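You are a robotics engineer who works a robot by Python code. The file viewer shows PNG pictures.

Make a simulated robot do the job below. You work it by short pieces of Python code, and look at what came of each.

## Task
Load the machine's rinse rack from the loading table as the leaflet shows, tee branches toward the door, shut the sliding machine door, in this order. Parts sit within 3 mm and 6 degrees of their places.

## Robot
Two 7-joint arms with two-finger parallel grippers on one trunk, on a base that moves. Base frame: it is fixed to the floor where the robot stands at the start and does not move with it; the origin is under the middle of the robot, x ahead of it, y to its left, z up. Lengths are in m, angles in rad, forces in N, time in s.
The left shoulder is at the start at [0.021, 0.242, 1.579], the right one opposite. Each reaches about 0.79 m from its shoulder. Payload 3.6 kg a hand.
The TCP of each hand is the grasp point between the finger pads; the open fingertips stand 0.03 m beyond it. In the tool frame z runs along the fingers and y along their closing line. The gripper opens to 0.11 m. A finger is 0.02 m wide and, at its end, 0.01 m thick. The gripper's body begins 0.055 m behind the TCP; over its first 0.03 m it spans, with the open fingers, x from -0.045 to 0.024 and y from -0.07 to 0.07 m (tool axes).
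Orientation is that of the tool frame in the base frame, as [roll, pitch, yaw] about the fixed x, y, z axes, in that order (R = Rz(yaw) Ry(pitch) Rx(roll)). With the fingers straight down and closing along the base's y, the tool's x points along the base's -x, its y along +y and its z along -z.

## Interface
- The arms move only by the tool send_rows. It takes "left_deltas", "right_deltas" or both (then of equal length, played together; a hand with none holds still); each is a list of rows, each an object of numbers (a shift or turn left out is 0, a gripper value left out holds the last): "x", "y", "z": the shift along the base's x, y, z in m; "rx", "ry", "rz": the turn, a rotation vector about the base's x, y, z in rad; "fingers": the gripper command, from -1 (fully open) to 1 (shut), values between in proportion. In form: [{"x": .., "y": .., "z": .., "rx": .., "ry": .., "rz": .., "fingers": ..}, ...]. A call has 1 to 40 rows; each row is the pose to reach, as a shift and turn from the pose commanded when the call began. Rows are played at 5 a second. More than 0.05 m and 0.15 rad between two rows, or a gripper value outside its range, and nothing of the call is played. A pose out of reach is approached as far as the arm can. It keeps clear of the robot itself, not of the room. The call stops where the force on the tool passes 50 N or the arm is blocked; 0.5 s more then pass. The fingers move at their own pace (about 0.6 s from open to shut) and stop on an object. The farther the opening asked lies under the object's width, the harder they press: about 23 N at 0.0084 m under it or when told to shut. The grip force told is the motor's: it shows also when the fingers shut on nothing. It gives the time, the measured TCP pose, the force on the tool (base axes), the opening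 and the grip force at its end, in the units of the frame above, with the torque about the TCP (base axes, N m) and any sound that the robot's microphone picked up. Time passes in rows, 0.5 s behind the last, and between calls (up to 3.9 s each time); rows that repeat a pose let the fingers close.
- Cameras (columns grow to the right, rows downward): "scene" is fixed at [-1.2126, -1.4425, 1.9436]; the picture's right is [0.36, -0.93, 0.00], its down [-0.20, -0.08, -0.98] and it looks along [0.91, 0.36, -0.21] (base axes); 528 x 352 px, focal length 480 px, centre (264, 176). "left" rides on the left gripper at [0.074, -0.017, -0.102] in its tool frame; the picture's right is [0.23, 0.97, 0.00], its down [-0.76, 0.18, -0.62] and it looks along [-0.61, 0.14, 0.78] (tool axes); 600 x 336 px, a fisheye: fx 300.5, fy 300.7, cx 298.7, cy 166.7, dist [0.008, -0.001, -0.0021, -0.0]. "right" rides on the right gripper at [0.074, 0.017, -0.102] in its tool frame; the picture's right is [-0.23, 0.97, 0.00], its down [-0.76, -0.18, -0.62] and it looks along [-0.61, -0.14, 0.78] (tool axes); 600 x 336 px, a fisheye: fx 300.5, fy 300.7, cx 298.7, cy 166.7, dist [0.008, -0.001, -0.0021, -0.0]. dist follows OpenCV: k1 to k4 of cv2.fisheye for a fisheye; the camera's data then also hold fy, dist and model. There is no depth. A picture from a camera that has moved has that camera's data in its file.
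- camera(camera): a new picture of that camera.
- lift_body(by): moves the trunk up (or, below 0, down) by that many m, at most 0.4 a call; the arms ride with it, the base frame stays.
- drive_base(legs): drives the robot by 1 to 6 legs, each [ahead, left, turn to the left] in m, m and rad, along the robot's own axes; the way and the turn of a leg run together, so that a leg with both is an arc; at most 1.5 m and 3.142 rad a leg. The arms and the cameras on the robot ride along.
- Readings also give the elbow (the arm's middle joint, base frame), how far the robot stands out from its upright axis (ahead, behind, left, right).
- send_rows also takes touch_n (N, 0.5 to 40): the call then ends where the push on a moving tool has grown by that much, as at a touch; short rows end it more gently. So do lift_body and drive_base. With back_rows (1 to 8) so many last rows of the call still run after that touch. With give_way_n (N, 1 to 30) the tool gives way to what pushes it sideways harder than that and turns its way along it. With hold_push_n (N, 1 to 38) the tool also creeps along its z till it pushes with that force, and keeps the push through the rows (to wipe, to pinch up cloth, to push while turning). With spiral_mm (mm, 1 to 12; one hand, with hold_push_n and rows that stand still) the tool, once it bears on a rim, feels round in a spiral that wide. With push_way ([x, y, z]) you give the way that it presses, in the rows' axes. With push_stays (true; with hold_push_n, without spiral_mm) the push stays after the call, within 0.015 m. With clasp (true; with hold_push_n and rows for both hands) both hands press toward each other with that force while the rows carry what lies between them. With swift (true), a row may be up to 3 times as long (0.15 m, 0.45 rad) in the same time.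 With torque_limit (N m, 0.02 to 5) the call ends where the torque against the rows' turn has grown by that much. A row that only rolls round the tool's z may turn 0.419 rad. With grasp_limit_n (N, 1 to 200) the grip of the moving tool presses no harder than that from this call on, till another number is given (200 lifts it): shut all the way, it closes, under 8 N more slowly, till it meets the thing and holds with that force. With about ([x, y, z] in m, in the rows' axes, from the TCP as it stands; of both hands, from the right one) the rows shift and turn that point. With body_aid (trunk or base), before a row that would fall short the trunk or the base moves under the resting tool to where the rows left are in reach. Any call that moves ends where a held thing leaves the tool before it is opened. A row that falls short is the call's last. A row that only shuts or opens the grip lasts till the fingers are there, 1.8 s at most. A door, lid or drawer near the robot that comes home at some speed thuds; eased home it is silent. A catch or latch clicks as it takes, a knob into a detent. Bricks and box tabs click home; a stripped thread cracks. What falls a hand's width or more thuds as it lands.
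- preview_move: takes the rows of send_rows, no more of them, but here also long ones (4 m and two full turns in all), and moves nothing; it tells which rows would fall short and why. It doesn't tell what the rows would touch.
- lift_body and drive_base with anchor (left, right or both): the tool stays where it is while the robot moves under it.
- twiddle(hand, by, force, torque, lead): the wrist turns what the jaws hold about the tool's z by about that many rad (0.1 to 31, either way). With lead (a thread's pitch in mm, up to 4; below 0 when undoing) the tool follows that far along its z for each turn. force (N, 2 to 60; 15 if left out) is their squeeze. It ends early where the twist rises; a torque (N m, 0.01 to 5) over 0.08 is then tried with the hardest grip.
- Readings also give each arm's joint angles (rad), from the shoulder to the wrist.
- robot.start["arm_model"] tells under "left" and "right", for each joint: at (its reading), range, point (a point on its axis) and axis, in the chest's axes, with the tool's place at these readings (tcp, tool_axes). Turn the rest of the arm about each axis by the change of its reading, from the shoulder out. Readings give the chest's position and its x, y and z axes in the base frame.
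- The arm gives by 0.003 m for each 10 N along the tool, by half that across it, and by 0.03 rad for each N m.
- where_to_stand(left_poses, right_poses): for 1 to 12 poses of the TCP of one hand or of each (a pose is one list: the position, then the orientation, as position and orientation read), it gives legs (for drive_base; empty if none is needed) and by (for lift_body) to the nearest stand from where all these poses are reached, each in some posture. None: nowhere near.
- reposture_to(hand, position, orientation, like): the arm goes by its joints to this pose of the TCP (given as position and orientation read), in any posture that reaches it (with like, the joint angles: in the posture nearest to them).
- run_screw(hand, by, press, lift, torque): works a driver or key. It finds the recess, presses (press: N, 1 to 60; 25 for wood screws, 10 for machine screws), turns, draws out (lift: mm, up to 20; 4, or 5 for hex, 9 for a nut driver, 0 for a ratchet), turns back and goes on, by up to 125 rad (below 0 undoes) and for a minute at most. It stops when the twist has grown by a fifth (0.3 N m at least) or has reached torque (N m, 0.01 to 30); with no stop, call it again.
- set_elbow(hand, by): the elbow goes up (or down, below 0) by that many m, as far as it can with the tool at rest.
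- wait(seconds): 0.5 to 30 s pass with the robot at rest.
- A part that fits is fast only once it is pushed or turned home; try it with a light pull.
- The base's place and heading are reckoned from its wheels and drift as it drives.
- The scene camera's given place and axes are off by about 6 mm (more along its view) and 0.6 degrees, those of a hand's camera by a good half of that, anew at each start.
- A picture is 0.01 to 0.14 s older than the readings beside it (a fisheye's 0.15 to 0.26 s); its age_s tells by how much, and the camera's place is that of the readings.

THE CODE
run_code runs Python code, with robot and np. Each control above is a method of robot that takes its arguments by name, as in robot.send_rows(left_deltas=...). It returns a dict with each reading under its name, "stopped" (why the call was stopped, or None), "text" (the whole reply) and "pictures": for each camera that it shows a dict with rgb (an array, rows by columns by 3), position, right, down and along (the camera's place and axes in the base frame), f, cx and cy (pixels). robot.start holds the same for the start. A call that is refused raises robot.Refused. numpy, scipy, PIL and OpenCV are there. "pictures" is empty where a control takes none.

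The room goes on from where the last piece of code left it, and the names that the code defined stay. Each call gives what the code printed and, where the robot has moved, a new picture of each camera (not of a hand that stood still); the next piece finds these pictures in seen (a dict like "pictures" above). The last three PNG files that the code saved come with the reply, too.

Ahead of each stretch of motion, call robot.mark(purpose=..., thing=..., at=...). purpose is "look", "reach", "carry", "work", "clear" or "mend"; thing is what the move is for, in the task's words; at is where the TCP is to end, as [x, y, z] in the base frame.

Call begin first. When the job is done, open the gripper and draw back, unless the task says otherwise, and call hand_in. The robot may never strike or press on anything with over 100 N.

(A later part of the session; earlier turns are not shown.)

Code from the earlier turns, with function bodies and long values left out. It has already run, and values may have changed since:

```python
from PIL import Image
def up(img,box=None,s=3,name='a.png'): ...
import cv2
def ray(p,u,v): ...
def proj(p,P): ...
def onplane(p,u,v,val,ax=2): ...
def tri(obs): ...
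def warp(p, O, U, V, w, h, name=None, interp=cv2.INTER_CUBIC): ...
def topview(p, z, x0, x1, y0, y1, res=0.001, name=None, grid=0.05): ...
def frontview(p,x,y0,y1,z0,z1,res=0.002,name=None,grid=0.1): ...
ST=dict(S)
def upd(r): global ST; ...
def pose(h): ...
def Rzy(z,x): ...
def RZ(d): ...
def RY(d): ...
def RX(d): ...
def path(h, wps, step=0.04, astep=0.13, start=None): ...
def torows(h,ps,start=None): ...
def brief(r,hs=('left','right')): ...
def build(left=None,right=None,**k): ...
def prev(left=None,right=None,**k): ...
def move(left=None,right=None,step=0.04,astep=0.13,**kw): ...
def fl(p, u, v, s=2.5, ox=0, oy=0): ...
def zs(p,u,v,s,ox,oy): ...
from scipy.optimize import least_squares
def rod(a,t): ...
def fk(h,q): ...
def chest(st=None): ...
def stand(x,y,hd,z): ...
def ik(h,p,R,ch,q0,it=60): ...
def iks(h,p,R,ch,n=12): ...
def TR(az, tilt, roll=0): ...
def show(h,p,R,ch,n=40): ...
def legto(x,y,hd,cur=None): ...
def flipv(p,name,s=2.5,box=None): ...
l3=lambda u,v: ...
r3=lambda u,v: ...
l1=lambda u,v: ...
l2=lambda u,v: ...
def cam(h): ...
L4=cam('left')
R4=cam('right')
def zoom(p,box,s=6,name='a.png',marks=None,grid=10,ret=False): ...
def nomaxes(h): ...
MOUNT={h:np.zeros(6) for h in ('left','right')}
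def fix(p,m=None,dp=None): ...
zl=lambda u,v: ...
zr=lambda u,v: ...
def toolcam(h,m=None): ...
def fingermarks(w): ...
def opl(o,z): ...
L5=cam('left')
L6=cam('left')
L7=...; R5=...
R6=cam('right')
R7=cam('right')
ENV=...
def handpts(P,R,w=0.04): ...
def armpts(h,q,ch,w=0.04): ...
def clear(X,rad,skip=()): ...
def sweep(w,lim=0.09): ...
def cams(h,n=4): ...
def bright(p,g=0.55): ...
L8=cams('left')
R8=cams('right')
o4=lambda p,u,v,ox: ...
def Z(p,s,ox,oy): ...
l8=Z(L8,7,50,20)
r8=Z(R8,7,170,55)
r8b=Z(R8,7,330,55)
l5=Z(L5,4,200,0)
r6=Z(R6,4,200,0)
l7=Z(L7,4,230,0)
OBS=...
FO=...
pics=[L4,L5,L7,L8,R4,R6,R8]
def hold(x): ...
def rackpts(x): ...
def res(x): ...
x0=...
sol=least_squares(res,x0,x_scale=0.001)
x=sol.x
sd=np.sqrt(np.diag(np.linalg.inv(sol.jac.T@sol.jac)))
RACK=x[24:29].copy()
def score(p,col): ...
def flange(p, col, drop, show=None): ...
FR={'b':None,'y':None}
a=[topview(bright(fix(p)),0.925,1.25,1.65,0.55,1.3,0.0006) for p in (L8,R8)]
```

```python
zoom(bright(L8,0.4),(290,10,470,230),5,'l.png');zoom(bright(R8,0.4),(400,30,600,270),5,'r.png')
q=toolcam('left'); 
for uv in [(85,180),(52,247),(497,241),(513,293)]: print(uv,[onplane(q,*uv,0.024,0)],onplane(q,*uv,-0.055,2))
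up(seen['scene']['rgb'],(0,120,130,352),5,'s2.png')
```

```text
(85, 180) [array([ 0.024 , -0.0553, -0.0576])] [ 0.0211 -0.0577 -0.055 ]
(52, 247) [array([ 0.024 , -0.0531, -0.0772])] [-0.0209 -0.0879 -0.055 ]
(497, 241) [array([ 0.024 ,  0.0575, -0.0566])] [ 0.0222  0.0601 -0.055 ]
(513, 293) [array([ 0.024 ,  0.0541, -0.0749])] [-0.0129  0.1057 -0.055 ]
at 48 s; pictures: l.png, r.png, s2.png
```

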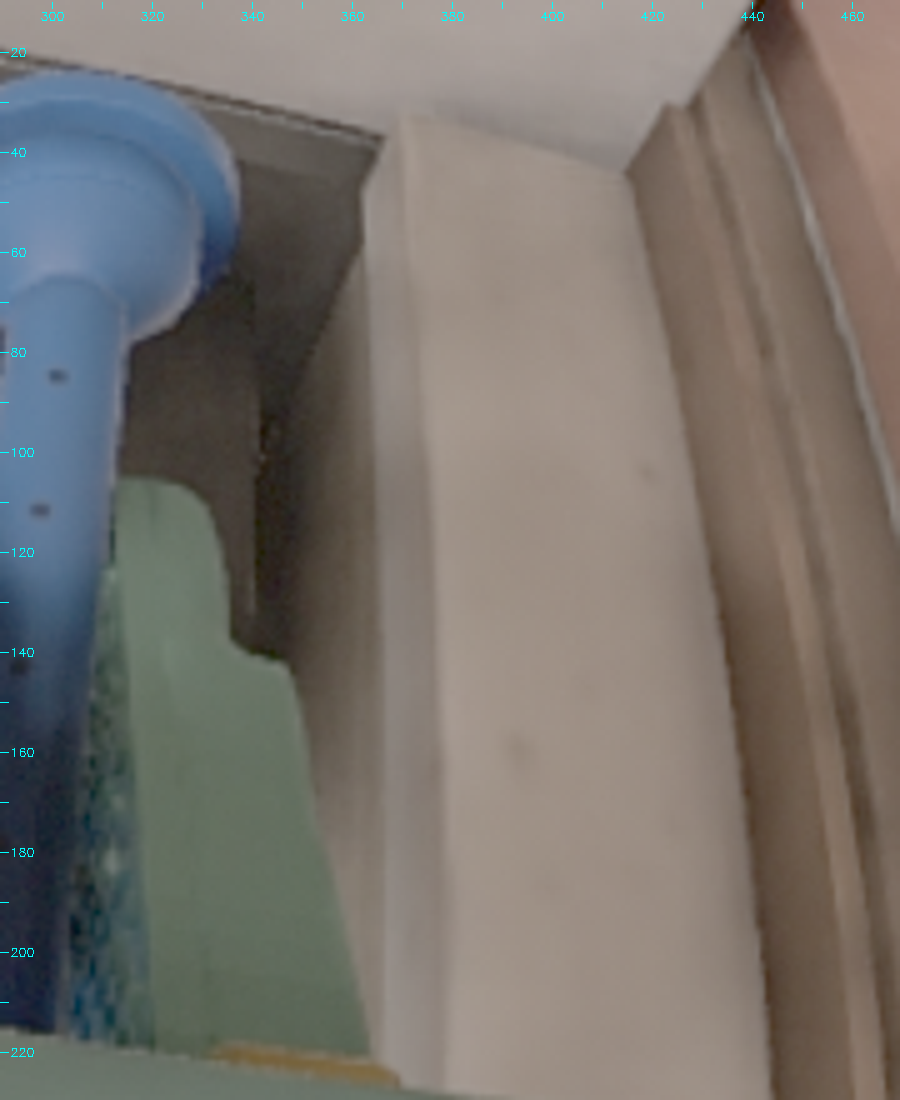

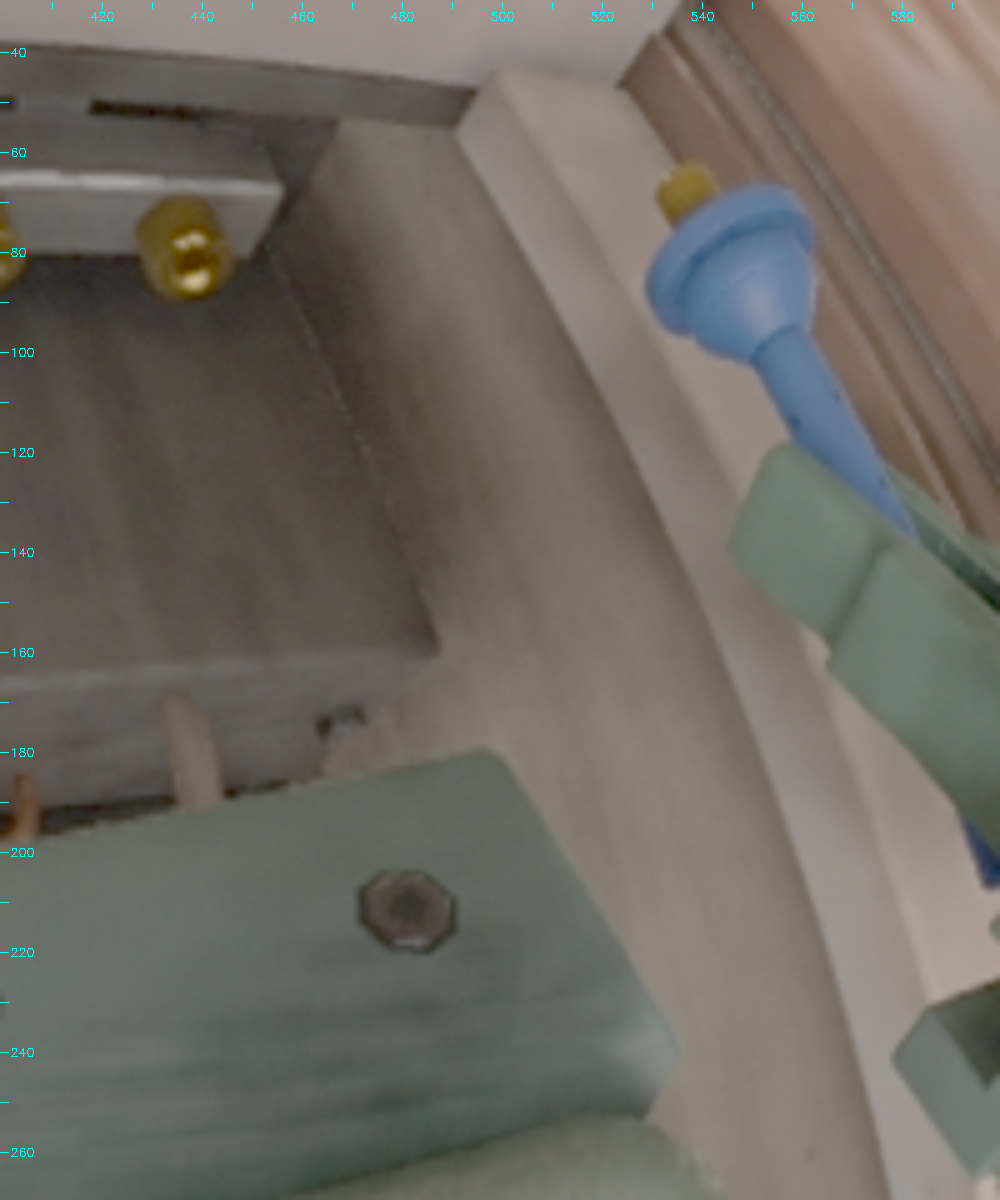

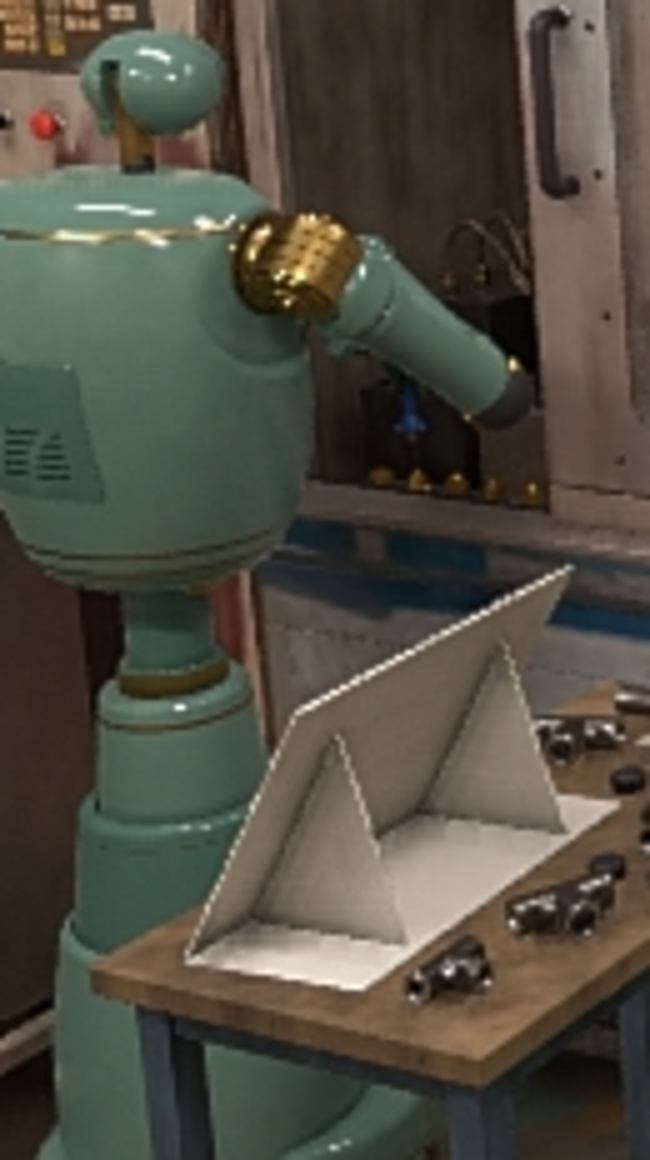

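```python
FL,FRr=fix(L8),fix(R8)
print('box corner',tri([(FL,340,133),(FRr,487,161)]))
print('jamb front',tri([(FL,370,32),(FRr,499,43.5)]),'jamb back',tri([(FL,362,47),(FRr,490.5,55)]))
def linex(obs):
    A=[];b=[]
    for p,u,v in obs:
        d=ray(p,u,v); n=np.array([d[2],-d[1]]); n/=np.linalg.norm(n); A.append(n); b.append(n@p['position'][1:])
    return np.linalg.lstsq(np.array(A),np.array(b),rcond=None)[0]
print('wall foot y,z',linex([(FL,361,62),(FL,350,87),(FRr,466,56),(FRr,457,73)]))
print('door edge',onplane(FRr,110,36,0.925),onplane(FRr,103,78,1.0), 'fixture',tri([(FL,185,148.5),(FRr,357,155)]))
```

```text
box corner (array([1.4552, 1.1143, 1.0354]), [array([-9.5, 19.1]), array([  4. , -16.4])])
jamb front (array([1.3695, 1.1301, 0.9331]), [array([ 0.2, -0.7]), array([-0.1,  0.5])]) jamb back (array([1.3932, 1.1297, 0.9315]), [array([ 0.2, -0.7]), array([-0.1,  0.6])])
wall foot y,z [1.1643 0.8539]
door edge [1.3519 0.6582 0.925 ] [1.3468 0.6796 1.    ] fixture (array([1.5234, 0.9451, 1.014 ]), [array([ 0.8, -8. ]), array([1. , 7.6])])
at 48 s; pictures: none, as the robot has not moved
```

```python
ENV.update({'jamb':([1.368,1.128,0.9],[1.396,1.3,2.1]),'wallL':([1.39,1.162,0],[2.0,1.3,2.1]),'ctrl':([1.33,1.185,0],[2,2.2,2.0]),'door':([1.345,0.04,0.93],[1.40,0.662,2.1]),'fixture':([1.525,0.5,0],[2,1.25,1.03])})
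def simpath(h,wps,ch=None,q=None,start=None,w=0.03,lim=0.04,skip=(),**k):
    ch=ch or chest(); q=np.array(ST[h+'_joint angles'] if q is None else q); best={};emax=0
    P,Rm,_,_=fk(h,ST[h+'_joint angles']); c,C=chest(); off=C.T@(pose(h)[0]-(C@P+c))   # model offset
    ch=(ch[0]+ch[1]@off,ch[1])
    for i,(p,R,f) in enumerate(path(h,wps,start=start,**k)):
        q,e,pts=ik(h,p,R,ch,q); emax=max(emax,e)
        for kk,d in clear(*armpts(h,q,ch,w),skip=skip).items():
            if d[0]<best.get(kk,(9,))[0]: best[kk]=(d[0],d[1],i)
    print(h,'err',round(emax,4),'q',np.round(q,2),'elb',np.round(pts[3],2),{k:v for k,v in best.items() if v[0]<lim}); return q
def vcam(h,P,R): return fix({**{k:L4[k] for k in ('f','fy','cx','cy','dist','model')},'hand':h,'tcp':(np.array(P),R)})
SK=rackpts(RACK); print(SK)
def dirv(az): return np.array([np.cos(np.radians(az)),np.sin(np.radians(az)),0])
RL=TR(28,25);RR=TR(10,25)
hl=np.r_[SK[0,:2],1.045]-0.03*dirv(28); hr=np.r_[SK[3,:2],1.045]-0.03*dirv(10)
WL=[([1.35,1.02,1.085],TR(24,25)),(hl,RL)];WR=[(hr,RR)]
simpath('left',WL+[(np.r_[SK[0,:2],1.03],RL),(np.r_[SK[0,:2],0.997],RL)]);simpath('right',WR+[(np.r_[SK[3,:2],1.03],RR),(np.r_[SK[3,:2],0.997],RR)])
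print(proj(vcam('left',hl,RL),SK).round(),proj(vcam('right',hr,RR),SK).round())
prev(WL+[(np.r_[SK[0,:2],0.997],RL)],WR+[(np.r_[SK[3,:2],0.997],RR)]);
```

```text
[[1.4579 1.0708 0.9277]
 [1.459  1.0026 0.9277]
 [1.4601 0.9344 0.9277]
 [1.4612 0.8661 0.9277]
 [1.4623 0.7979 0.9277]
 [1.4635 0.7297 0.9277]]
left err 0.0 q [ 0.86  0.32 -0.96  1.26  0.94 -1.74  1.72] elb [1.15 1.2  1.18] {'wallL': (0.026, 37, 7), 'fixture': (0.036, 25, 7), 'jamb': (0.007, 37, 6)}
right err 0.0001 q [ 0.9   0.04 -1.    1.08  0.88 -1.49  1.12] elb [1.17 0.65 1.18] {'fixture': (0.038, 25, 5)}
[[ 303.   35.]
 [ 223.  -15.]
 [ 137.  -60.]
 [  60.  -91.]
 [  -0. -108.]
 [ -44. -116.]] [[517.  38.]
 [458.  33.]
 [381.  31.]
 [291.  37.]
 [202.  49.]
 [125.  66.]]
every row is in reach
at 48 s; pictures: scene
```

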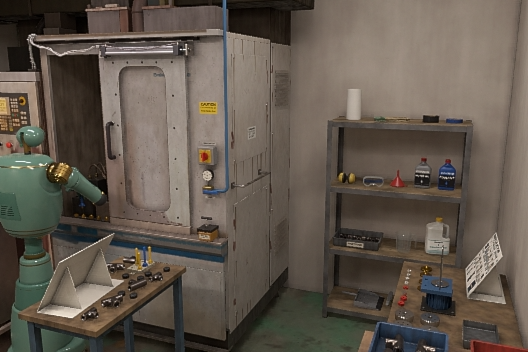

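```python
pl_=np.array([1.365,1.015,1.06]);RLm=TR(12,25)
print(proj(vcam('left',pl_,RLm),SK).round())
robot.mark(purpose='carry',thing='blue lance',at=[*SK[3,:2],0.999])
move([(pl_,RLm)],WR,step=0.03)
L9=cams('left');R9=cams('right')
def circ(c,r,n=40): return np.array(c)+r*np.c_[np.cos(np.linspace(0,2*np.pi,n)),np.sin(np.linspace(0,2*np.pi,n)),np.zeros(n)]
mk=[circ(s,0.012) for s in SK]
zoom(bright(fix(L9)),(100,0,400,110),5,'l.png',marks=mk);zoom(bright(fix(R9)),(100,0,490,100),4,'r.png',marks=mk)
```

```text
[[324.  91.]
 [257.  68.]
 [185.  46.]
 [118.  29.]
 [ 60.  17.]
 [ 14.  10.]]
t 49.9 stopped: None base [0.8867, 0.876, 0.013] chest [0.9008, 0.8779, 1.3723]
  left [1.3671, 1.0154, 1.061] [3.14, 0.441, -2.934] F [-0.2, -1.0, 0.0] M [0.0, -0.01, -0.03] open 0.0112 23.3 q [0.714, 0.38, -0.885, 1.826, 1.141, -2.173, 1.845] elb [1.1164, 1.2199, 1.15]
  right [1.434, 0.8604, 1.0461] [-3.139, 0.435, -2.964] F [0.3, 0.0, -0.3] M [0.03, 0.01, -0.01] open 0.0111 22.5 q [0.888, 0.12, -0.981, 1.365, 1.002, -1.77, 1.302] elb [1.1682, 0.6255, 1.1736]
  | left joints allow a turn about the tool's z of: [5.061, -1.745]
  | right joints allow a turn about the tool's z of: [2.094, -4.538]
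at 50 s; pictures: scene, right, left, l.png, r.png
```

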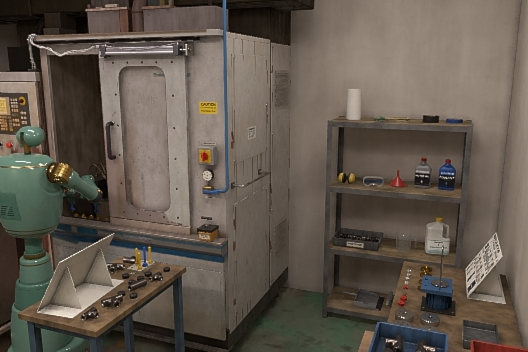

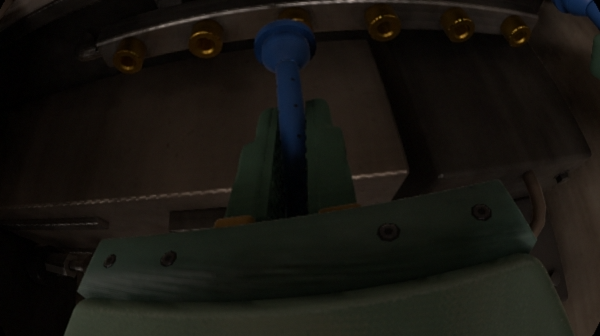

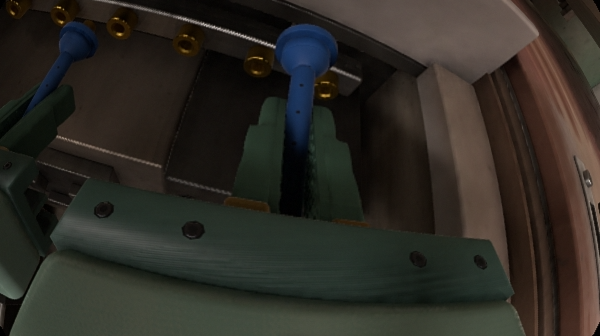

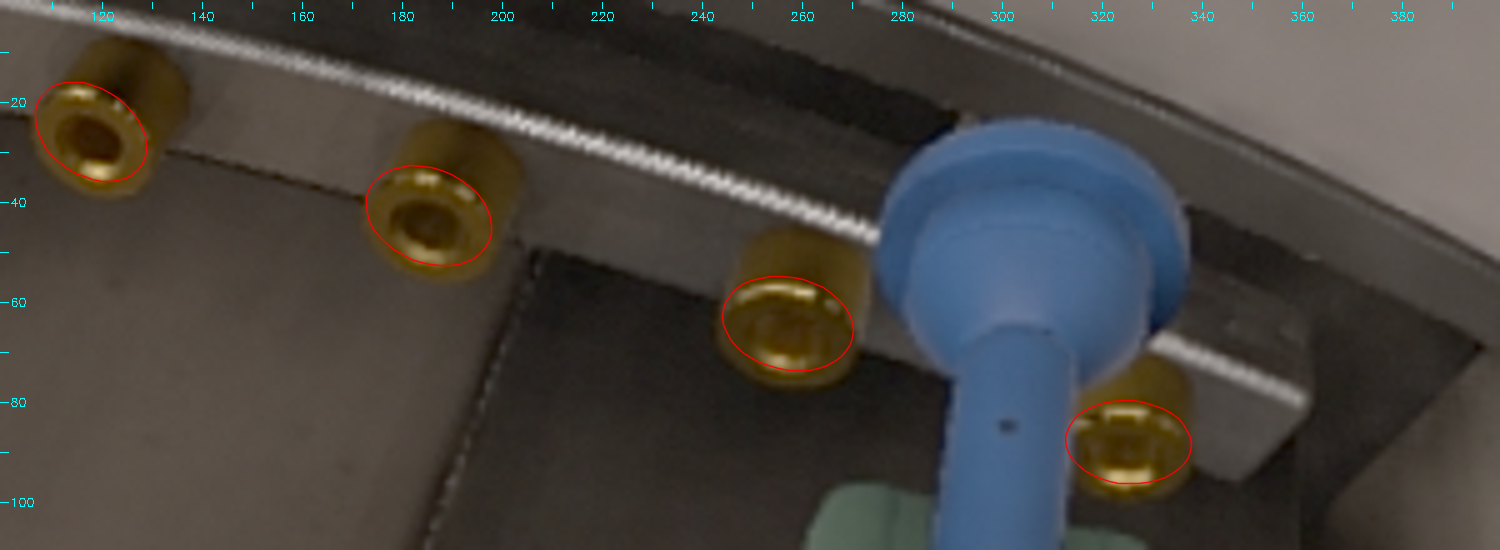

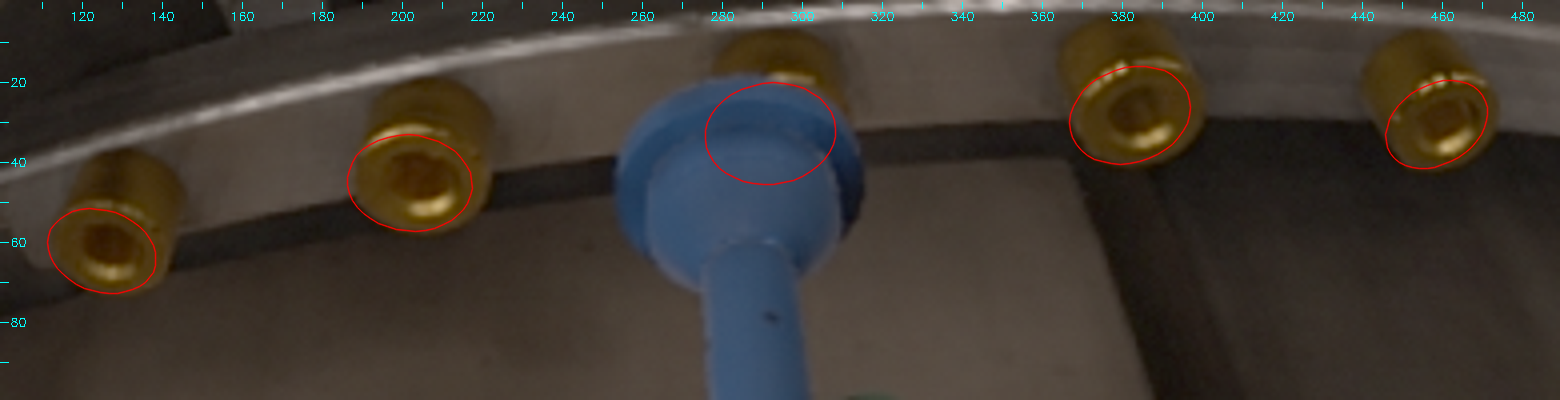

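```python
from scipy.ndimage import map_coordinates
def yel(p):
    a=p.get('f32',p['rgb']).astype(np.float32); return ((a[...,0]+a[...,1])/2-a[...,2])/(a.mean(-1)+6)
def hullpts(q,c,R,h,n=48):
    # 3D points on the outline of an upright cylinder (top centre c), as (angle, level)
    d=q['position'][:2]-c[:2]; a0=np.arctan2(d[1],d[0]); t=np.arccos(R/np.linalg.norm(d))
    A=[(a,1.0) for a in a0+np.linspace(-t,t,12)]+[(a0+t,l) for l in (0.75,0.5,0.25)]+[(a,0.0) for a in a0+np.linspace(t,2*np.pi-t,18)]+[(a0-t,l) for l in (0.25,0.5,0.75)]
    return np.array(A)
def cylp(c,R,h,A): return c+np.c_[R*np.cos(A[:,0]),R*np.sin(A[:,0]),-h*A[:,1]]
def edges(q,Y,c,R,h,rng_=4):
    A=hullpts(q,c,R,h); uv=proj(q,cylp(c,R,h,A)); t=np.roll(uv,-1,0)-np.roll(uv,1,0); n=np.c_[t[:,1],-t[:,0]]; n/=np.linalg.norm(n,axis=1,keepdims=True)
    n*=np.sign(((uv-uv.mean(0))*n).sum(1))[:,None]; s=np.arange(-rng_-1.5,rng_+1.51,0.25); out=[]
    for a,u,nn in zip(A,uv,n):
        xy=u+s[:,None]*nn
        if xy[:,1].min()<0 or xy[:,0].min()<0 or xy[:,0].max()>599 or xy[:,1].max()>335: continue
        v=map_coordinates(Y,[xy[:,1],xy[:,0]],order=1); g=v[:-8]-v[8:]; i=np.argmax(g)
        if g[i]<0.2 or v[i]<0.55 or v[i+8]<0.02 or v[i+8]>0.5 or i==0 or i==len(g)-1: continue
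        w=np.clip(g-0.6*g[i],0,None); w[np.abs(np.arange(len(g))-i)>6]=0; s0=(w*s[4:-4]).sum()/w.sum()
        out.append((a,u+s0*nn,nn))
    return out
SOCK=[0.0135,0.02]
def fitrack(ps,rack,free=(0,1,2),idx=range(6),noise=True,rngs=(6,3,2),geom=False):
    rack=np.array(rack,float); Ys=[yel(p) for p in ps]; dp=np.zeros((len(ps),6)); g=np.array(SOCK)
    for rg in rngs:
        E=[]
        for k,p in enumerate(ps):
            q=fix(p,None,dp[k])
            for i in idx:
                e=edges(q,Ys[k],rackpts(rack)[i],*g,rg)
                if len(e)>=8: E.append((k,i,np.array([a[0] for a in e]),np.array([a[1] for a in e]),np.array([a[2] for a in e])))
        nf=len(free)
        def unpack(x):
            r=rack.copy(); r[list(free)]=x[:nf]; return r,(x[nf:nf+2] if geom else np.array(SOCK)),x[nf+2:].reshape(-1,6)
        def f(x):
            r,gg,d=unpack(x); qs=[fix(p,None,d[k]) for k,p in enumerate(ps)]; S_=rackpts(r)
            o=[((proj(qs[k],cylp(S_[i],*gg,A))-uv)*n).sum(1)/0.8 for k,i,A,uv,n in E]
            sc_=1 if noise else 1e-3
            return np.concatenate(o+[(d[:,:3]/0.0009/sc_).ravel(),(d[:,3:]/0.0025/sc_).ravel(),(x[nf:nf+2]-SOCK)/0.01])
        s=least_squares(f,np.r_[rack[list(free)],g,dp.ravel()],x_scale=0.001,loss='soft_l1'); rack,g,dp=unpack(s.x)
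    print('rack',rack,'geom',g,'n',[(k,i,len(A)) for k,i,A,_,_ in E],'mad px',np.median(np.abs(s.fun))*0.8)
    if noise: print(dp)
    return rack,g,dp
rk,g_,dp=fitrack([L8,R8,L9,R9],RACK,free=(0,1,2,3,4),geom=True)
SOCK=list(g_)
for p in (L8,R8,L9,R9): fitrack([p],rk,free=(0,1,2,4),noise=False);
```

```text
rack [1.461  0.9011 0.0127 0.0681 0.9303] geom [0.0126 0.0184] n [(0, 1, 33), (0, 2, 29), (0, 3, 30), (0, 4, 29), (0, 5, 26), (1, 0, 32), (1, 1, 33), (1, 2, 35), (1, 3, 8), (1, 4, 30), (1, 5, 25), (2, 0, 17), (2, 1, 30), (2, 2, 28), (2, 3, 26), (2, 4, 17), (2, 5, 11), (3, 0, 26), (3, 1, 32), (3, 2, 30), (3, 3, 12), (3, 4, 29), (3, 5, 28)] mad px 0.3164071784691519
[[-0.0005  0.0006  0.0004 -0.0001  0.0001  0.0002]
 [ 0.0016  0.0007 -0.0013  0.0011 -0.0004  0.0003]
 [-0.0011 -0.0003 -0.0002  0.0002  0.0009  0.001 ]
 [ 0.0004 -0.0015  0.0009  0.0021 -0.0013 -0.0032]]
rack [1.4618 0.9003 0.0122 0.0681 0.9297] geom [0.0126 0.0184] n [(0, 1, 33), (0, 2, 29), (0, 3, 30), (0, 4, 28), (0, 5, 27)] mad px 0.2885915074068857
rack [1.4591 0.8999 0.0137 0.0681 0.9317] geom [0.0126 0.0184] n [(0, 0, 32), (0, 1, 32), (0, 2, 35), (0, 3, 8), (0, 4, 29), (0, 5, 25)] mad px 0.3018515436088814
rack [1.4621 0.9013 0.0106 0.0681 0.9306] geom [0.0126 0.0184] n [(0, 0, 18), (0, 1, 30), (0, 2, 29), (0, 3, 26), (0, 4, 17), (0, 5, 12)] mad px 0.3046945244071835
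rack [1.4603 0.9023 0.0173 0.0681 0.9293] geom [0.0126 0.0184] n [(0, 0, 23), (0, 1, 31), (0, 2, 30), (0, 3, 12), (0, 4, 27), (0, 5, 27)] mad px 0.26752600139627114
at 50 s; pictures: none, as the robot has not moved
```

```python
ZS=0.930
rkR,_,_=fitrack([R9],np.r_[rk[:4],0.9297],free=(0,1,2),noise=False)
flR=flange(R9,'b',0.072)
P,R=pose('right'); s=rackpts(rkR)[3]; gR=s-R.apply(flR); print(gR)
move(right=[(gR+[0,0,0.034],R,None,0.02),(gR+[0,0,0.024],R,None,0.01)])
R10=cams('right'); L10=cams('left')
rk2,_,_=fitrack([R10],rkR,free=(0,1,2),noise=False); P,R=pose('right'); print('offset',rackpts(rk2)[3]-(P+R.apply(flR)))
zoom(bright(fix(L10)),(20,0,170,110),8,'l.png')
```

```text
rack [1.4601 0.9022 0.0172 0.0681 0.9297] geom [0.0126 0.0184] n [(0, 0, 26), (0, 1, 31), (0, 2, 30), (0, 3, 12), (0, 4, 28), (0, 5, 28)] mad px 0.29962074485154
flange free [-1.6278 -0.7261 16.9469] 0.05 fixed [-2.4252 -0.6612] 0.2
[1.4631 0.8688 1.0017]
t 51.6 stopped: None base [0.8867, 0.876, 0.013] chest [0.9009, 0.8781, 1.3723]
  right [1.4612, 0.871, 1.0261] [-3.139, 0.437, -2.965] F [0.2, -0.6, 0.1] M [0.0, -0.02, 0.01] open 0.0111 23.1 q [0.934, 0.045, -0.997, 1.141, 0.939, -1.599, 1.178] elb [1.1801, 0.6502, 1.1875]
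  | right joints allow a turn about the tool's z of: [2.094, -4.363]
rack [1.4603 0.9021 0.0157 0.0681 0.9297] geom [0.0126 0.0184] n [(0, 0, 24), (0, 1, 26), (0, 2, 22), (0, 3, 9), (0, 4, 32), (0, 5, 28)] mad px 0.5730240559944403
offset [ 0.0019 -0.0023 -0.0244]
at 52 s; pictures: scene, right, l.png
```

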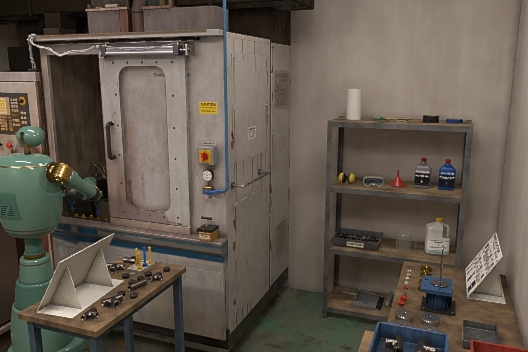

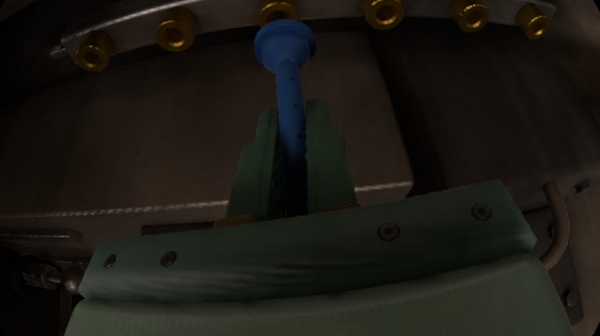

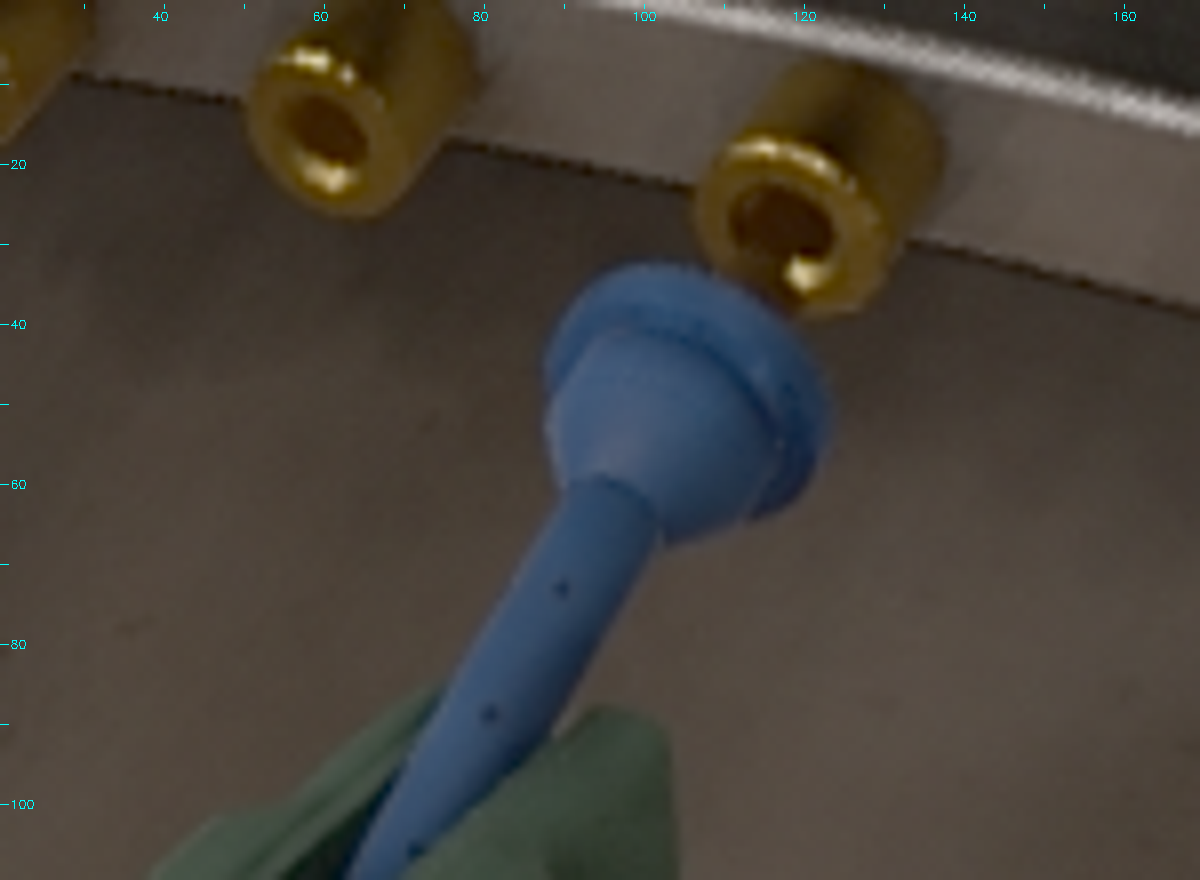

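```python
FR['b']=0.0166
rk2,_,_=fitrack([R10],rkR,free=(0,1,2,4),noise=False); flR=flange(R10,'b',0.072); P,R=pose('right'); print('offset',rackpts(rk2)[3]-(P+R.apply(flR)))
rk3,_,_=fitrack([R10],rkR,free=(0,1,2),noise=True); 
rkL,_,_=fitrack([L10],rkR,free=(0,1,2),noise=False)
s=rackpts(rkL)[3]
zoom(bright(fix(L10)),(50,0,150,110),8,'l.png',marks=[circ(s,0.0126),circ(s+[0,0,0.0244],0.0166),np.array([s+[0,0,t] for t in np.linspace(0,0.1,8)])])
```

```text
rack [1.4598 0.9021 0.0156 0.0681 0.9307] geom [0.0126 0.0184] n [(0, 0, 25), (0, 1, 26), (0, 2, 23), (0, 3, 9), (0, 4, 32), (0, 5, 30)] mad px 0.33972341315580884
flange free [-2.1629 -0.8975 16.5188] 0.1 fixed [-2.0643 -0.8907] 0.08
offset [ 0.0012 -0.0021 -0.0234]
rack [1.4599 0.9022 0.0151 0.0681 0.9297] geom [0.0126 0.0184] n [(0, 0, 24), (0, 1, 26), (0, 2, 22), (0, 3, 9), (0, 4, 31), (0, 5, 31)] mad px 0.3483828426386688
[[-0.      0.     -0.001   0.0009 -0.0008  0.    ]]
rack [1.4633 0.9012 0.0144 0.0681 0.9297] geom [0.0126 0.0184] n [(0, 0, 15), (0, 1, 25), (0, 2, 28), (0, 3, 24), (0, 4, 17), (0, 5, 15)] mad px 0.3306402079651518
at 52 s; pictures: l.png
```

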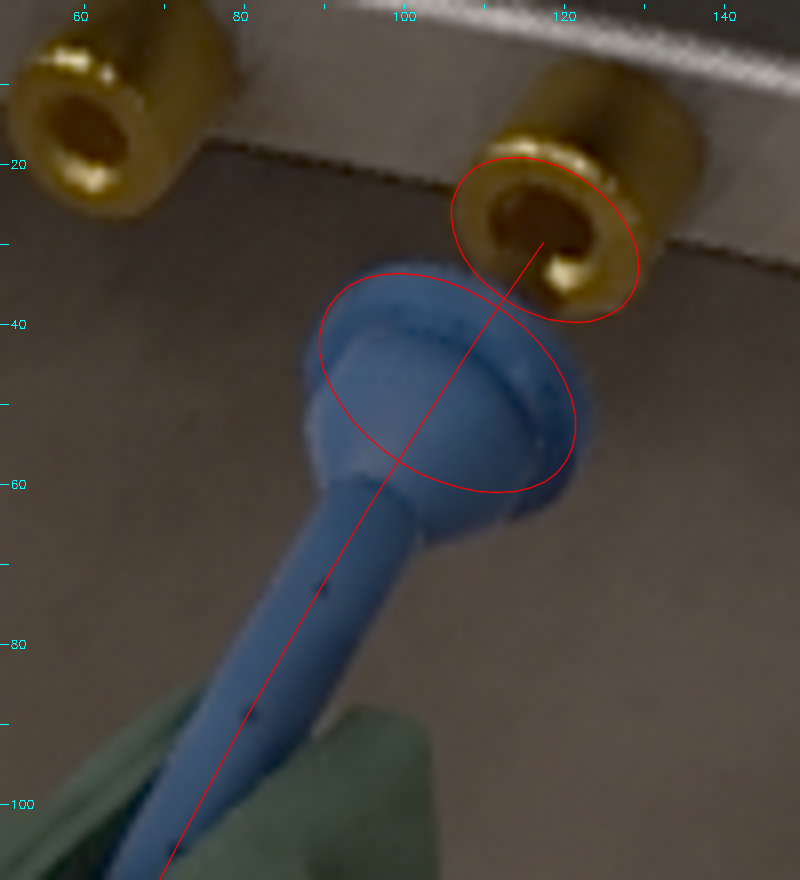

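```python
def rel(h,ds,f=None,**kw):
    rows=[dict(x=float(d[0]),y=float(d[1]),z=float(d[2]),**({} if f is None else {'fingers':f})) for d in ds]
    r=upd(robot.send_rows(**{h+'_deltas':rows},**kw)); brief(r,[h]); return r
dx,dy=0.0013,-0.0020
rel('right',[(dx,dy,z) for z in (-0.002,-0.005,-0.008,-0.011,-0.014,-0.017,-0.02,-0.022,-0.024,-0.026,-0.028)],touch_n=6)
L11=cams('left',2); R11=cams('right',2)
zoom(bright(fix(L11)),(50,0,170,110),7,'l.png')
```

```text
t 54.6 stopped: stopped in row 11 (right hand): the force on the tool changed by as much as was asked; the commanded pose now lies on the row's line, as far along as the tool got base [0.8867, 0.8761, 0.013] chest [0.9006, 0.878, 1.3722]
  right [1.4631, 0.8686, 1.0004] [-3.141, 0.436, -2.967] F [-1.7, 1.1, -3.6] M [0.04, -0.02, -0.01] open 0.0111 23.4 q [0.916, 0.035, -1.014, 1.072, 0.894, -1.504, 1.133] elb [1.1734, 0.6511, 1.1817]
  | right joints allow a turn about the tool's z of: [2.269, -4.363]
  | heard: snap
  | stopped in row 11 (right hand): the force on the tool changed by as much as was asked; the commanded pose now lies on the row's line, as far along as the tool got
at 55 s; pictures: scene, right, l.png
```

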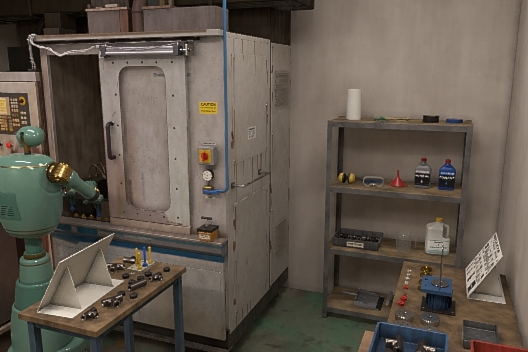

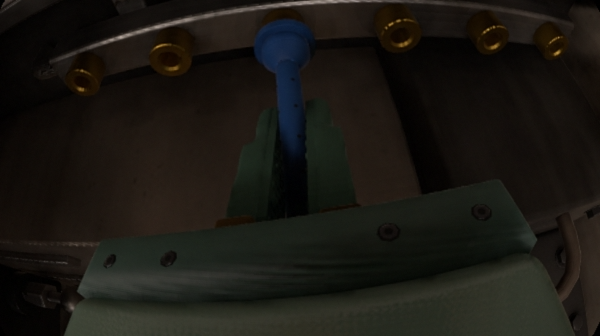

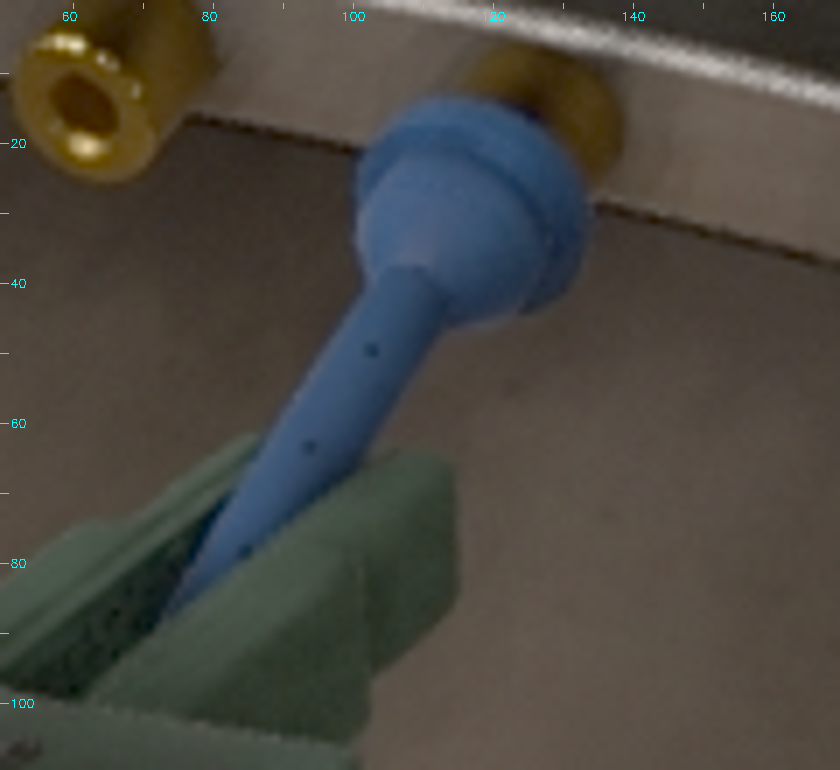

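```python
rkL,_,_=fitrack([L11],rkL,free=(0,1,2),noise=True,idx=(0,1,2,4,5)); flL=flange(L11,'b',0.069)
RL=TR(28,25); gL=rackpts(rkL)[0]-RL.apply(flL); print(gL)
WL=[([1.425,1.035,1.045],RL,None,0.025),(gL+[0,0,0.03],RL,None,0.02),(gL+[0,0,0.022],RL,None,0.01)]
simpath('left',WL)
P,R=pose('right'); z=R.apply([0,0,1])
WR=[(P,R,0.5),(P,R,0.5),(P-0.08*z,R,0.5,0.03),([1.29,0.84,1.13],TR(14,25),0.5)]
robot.mark(purpose='carry',thing='blue lance',at=list(gL))
move(WL,WR)
L12=cams('left');R12=cams('right')
rk2,_,_=fitrack([L12],rkL,free=(0,1),noise=False,idx=(0,)); flL=flange(L12,'b',0.069); P,R=pose('left')
print('offset by reading',rackpts(rkL)[0]-(P+R.apply(flL)),'by picture',rackpts(rk2)[0]-(P+R.apply(flL)))
rkR,_,_=fitrack([R12],rkR,free=(0,1,2),noise=True,idx=(0,1,2,4,5)); s=rackpts(rkR)[0]
zoom(bright(fix(R12)),(390,50,490,160),7,'r.png',marks=[circ(s,0.0126),circ(s+[0,0,0.022],0.0166),np.array([s+[0,0,t] for t in np.linspace(0,0.1,8)])])
s=rackpts(rk2)[0]; zoom(bright(fix(L12)),(250,0,370,90),7,'l.png',marks=[circ(s,0.0126),circ(s+[0,0,0.022],0.0166)])
```

```text
rack [1.463  0.9012 0.0149 0.0681 0.9297] geom [0.0126 0.0184] n [(0, 0, 16), (0, 1, 26), (0, 2, 23), (0, 4, 17), (0, 5, 13)] mad px 0.33967973087608205
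[[ 0.      0.      0.0007  0.0008 -0.0006  0.    ]]
flange free [ 0.8047 -0.3877 16.4203] 0.08 fixed [ 1.0002 -0.2988] 0.07
[1.4597 1.0717 0.9987]
left err 0.0001 q [ 0.85  0.31 -0.87  1.32  0.96 -1.86  1.73] elb [1.15 1.2  1.17] {'wallL': (0.025, 37, 5), 'fixture': (0.034, 25, 5), 'jamb': (0.008, 38, 5)}
t 56.9 stopped: None base [0.8867, 0.876, 0.013] chest [0.9008, 0.8779, 1.3724]
  left [1.4583, 1.0724, 1.0223] [3.14, 0.433, -2.658] F [0.1, 0.4, -1.1] M [-0.01, 0.0, 0.0] open 0.0112 22.7 q [0.843, 0.307, -0.86, 1.318, 0.953, -1.85, 1.717] elb [1.1475, 1.1958, 1.1676]
  right [1.2904, 0.8424, 1.1299] [-3.138, 0.445, -2.902] F [-0.2, -0.9, -0.3] M [0.0, -0.01, 0.0] open 0.0272 0.0 q [0.803, 0.278, -0.991, 2.105, 1.504, -2.503, 1.97] elb [1.1506, 0.5769, 1.1557]
  | left joints allow a turn about the tool's z of: [4.887, -1.92]
  | right joints allow a turn about the tool's z of: [1.047, -4.887]
rack [1.4628 0.9023 0.0149 0.0681 0.9297] geom [0.0126 0.0184] n [(0, 0, 9)] mad px 0.15889984951003872
flange free [ 0.4176 -0.0972 16.6336] 0.04 fixed [ 0.3833 -0.1199] 0.04
offset by reading [ 0.0018 -0.0008 -0.0236] by picture [ 0.0016  0.0003 -0.0236]
rack [1.4551 0.9001 0.0158 0.0681 0.9297] geom [0.0126 0.0184] n [(0, 0, 22), (0, 1, 32), (0, 2, 33), (0, 4, 28), (0, 5, 30)] mad px 0.3373447546857727
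[[ 0.      0.      0.0007  0.0031 -0.0007  0.    ]]
at 57 s; pictures: scene, right, left, r.png, l.png
```

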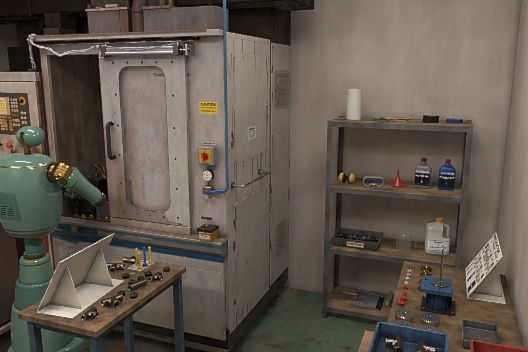

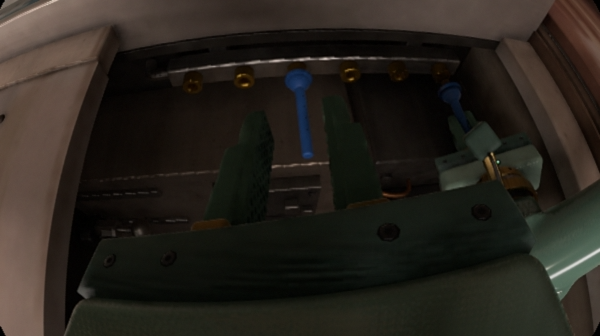

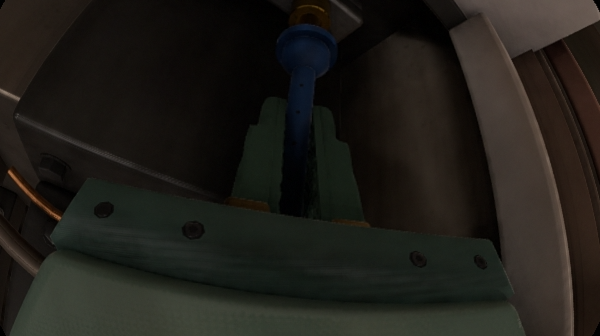

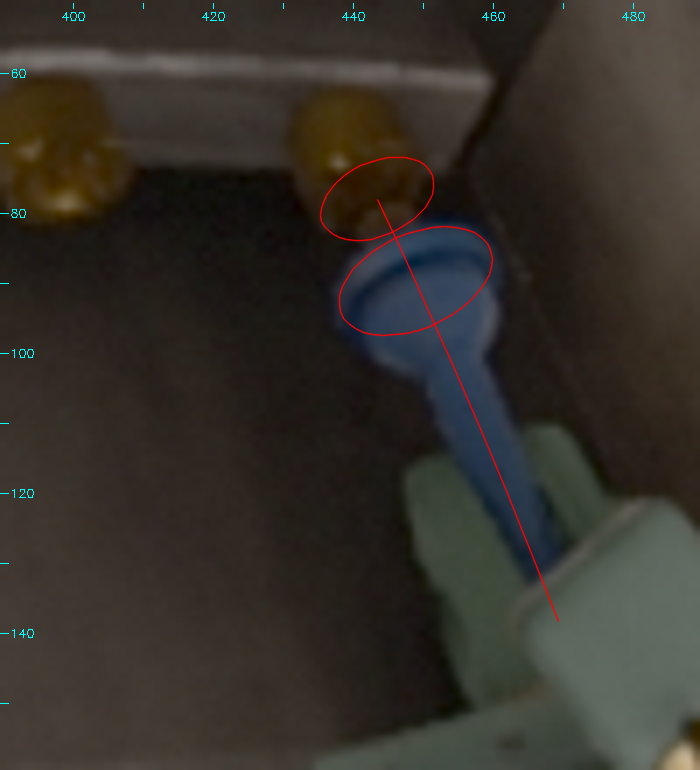

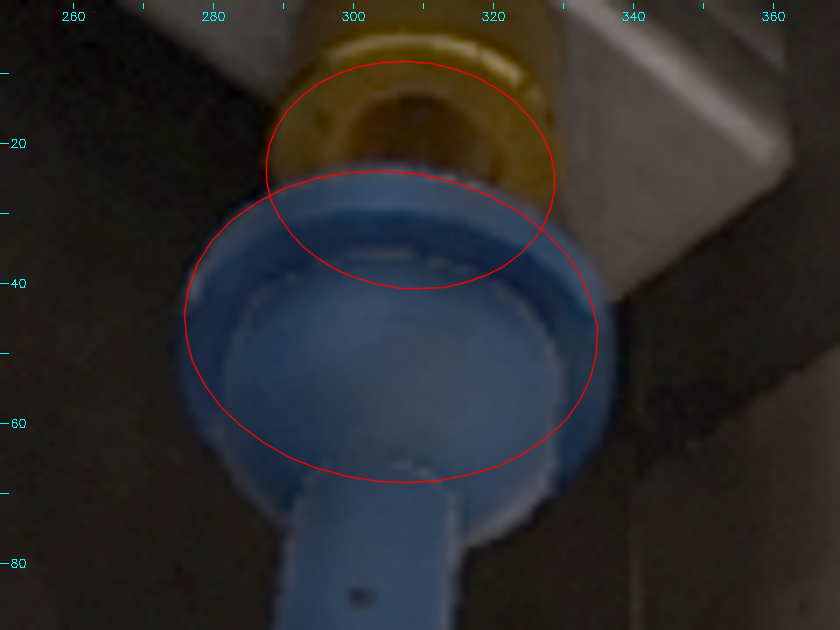

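```python
dx,dy=0.0011,-0.0003
r=rel('left',[(dx,dy,z) for z in (-0.003,-0.007,-0.011,-0.015,-0.018,-0.021,-0.023,-0.025,-0.027,-0.029)],touch_n=6)
R13=cams('right',2)
zoom(bright(fix(R13)),(390,50,490,160),6,'r.png',marks=[circ(rackpts(rkR)[0],0.0166)])
```

```text
t 58.4 stopped: stopped in row 5 (left hand): the force on the tool changed by as much as was asked; the commanded pose now lies on the row's line, as far along as the tool got base [0.8868, 0.8761, 0.013] chest [0.9004, 0.8779, 1.3724]
  left [1.4603, 1.0701, 1.0151] [-3.142, 0.433, -2.658] F [0.0, 0.0, -0.1] M [0.01, 0.0, -0.03] open 0.0112 23.4 q [0.84, 0.3, -0.866, 1.29, 0.932, -1.817, 1.702] elb [1.1506, 1.1937, 1.1734]
  | left joints allow a turn about the tool's z of: [4.887, -1.92]
  | stopped in row 5 (left hand): the force on the tool changed by as much as was asked; the commanded pose now lies on the row's line, as far along as the tool got
at 58 s; pictures: scene, left, r.png
```

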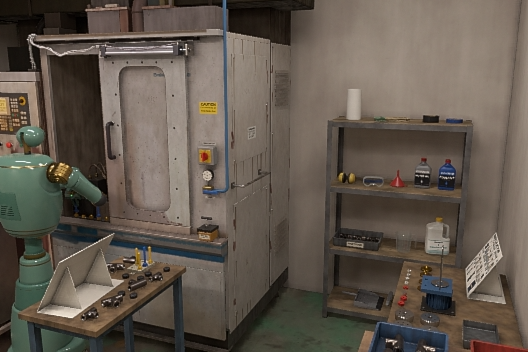

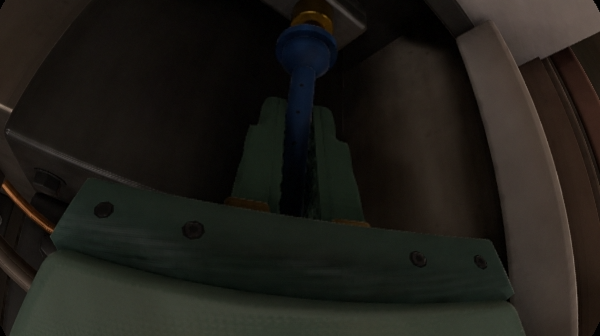

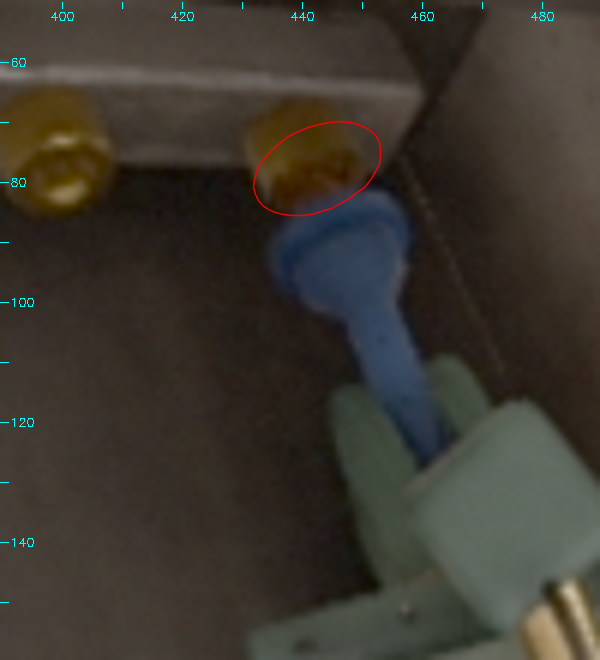

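```python
t0=ST['clock'];L13=cams('left');print(t0,ST['clock'],pose('left')[0],ST['right_position'],ST['right_orientation'])
rk2,_,_=fitrack([L13],rkL,free=(0,1),noise=False,idx=(0,)); flL=flange(L13,'b',0.069); P,R=pose('left')
print('offset by reading',rackpts(rkL)[0]-(P+R.apply(flL)),'by picture',rackpts(rk2)[0]-(P+R.apply(flL)))
s=rackpts(rk2)[0]; zoom(bright(fix(L13)),(250,0,370,90),7,'l.png',marks=[circ(s,0.0126),circ(s+[0,0,0.0164],0.0166)])
R13=cams('right');rkR,_,_=fitrack([R13],rkR,free=(0,1,2),noise=True,idx=(0,1,2,4,5))
```

```text
58.4 58.4 [1.4603 1.0701 1.0151] [1.2894, 0.8425, 1.1336] [-3.136, 0.44, -2.9]
rack [1.4619 0.9003 0.0149 0.0681 0.9297] geom [0.0126 0.0184] n [(0, 0, 8)] mad px 0.00039335328856468374
flange free [ 0.3528 -0.1821 16.5958] 0.1 fixed [ 0.3571 -0.1793] 0.09
offset by reading [-0.0002  0.0016 -0.0164] by picture [-0.0013  0.0007 -0.0164]
rack [1.4594 0.9025 0.0151 0.0681 0.9297] geom [0.0126 0.0184] n [(0, 0, 16), (0, 1, 29), (0, 2, 30), (0, 4, 28), (0, 5, 19)] mad px 0.2940882013822092
[[-0.     -0.     -0.0017  0.002   0.0013 -0.    ]]
at 58 s; pictures: l.png
```

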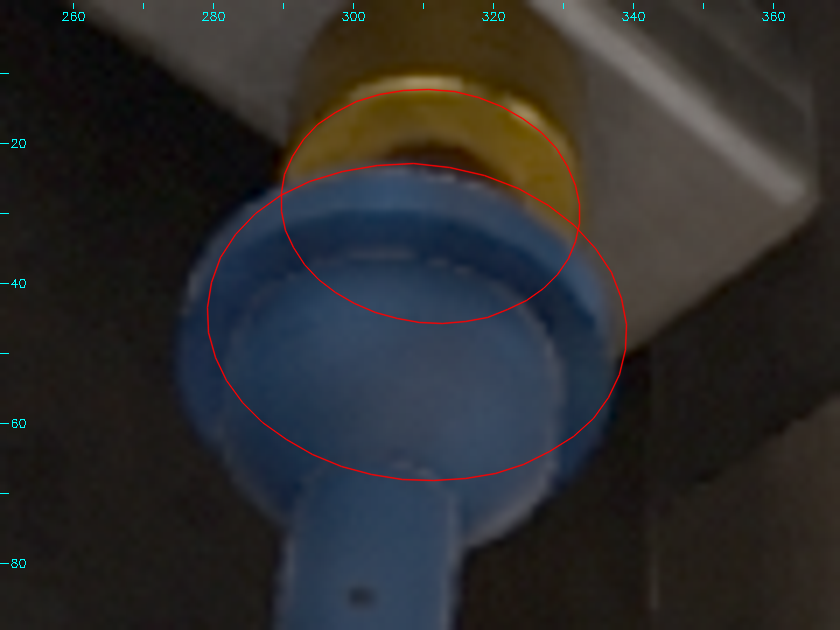

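```python
dx,dy=-0.0009,0.0014
r=rel('left',[(dx,dy,z) for z in (0.0005,-0.001,-0.003,-0.006,-0.009,-0.012,-0.014,-0.016,-0.018,-0.02,-0.022)],touch_n=7)
```

```text
t 61.1 stopped: stopped in row 11 (left hand): the force on the tool changed by as much as was asked; the commanded pose now lies on the row's line, as far along as the tool got base [0.8868, 0.8761, 0.013] chest [0.9009, 0.8774, 1.3724]
  left [1.4575, 1.071, 0.999] [-3.141, 0.437, -2.657] F [-0.2, -2.3, -2.3] M [-0.06, -0.1, -0.04] open 0.0112 22.9 q [0.82, 0.3, -0.876, 1.271, 0.899, -1.763, 1.686] elb [1.1453, 1.1942, 1.1666]
  | left joints allow a turn about the tool's z of: [4.887, -1.92]
  | heard: snap
  | stopped in row 11 (left hand): the force on the tool changed by as much as was asked; the commanded pose now lies on the row's line, as far along as the tool got
at 61 s; pictures: scene, left
```

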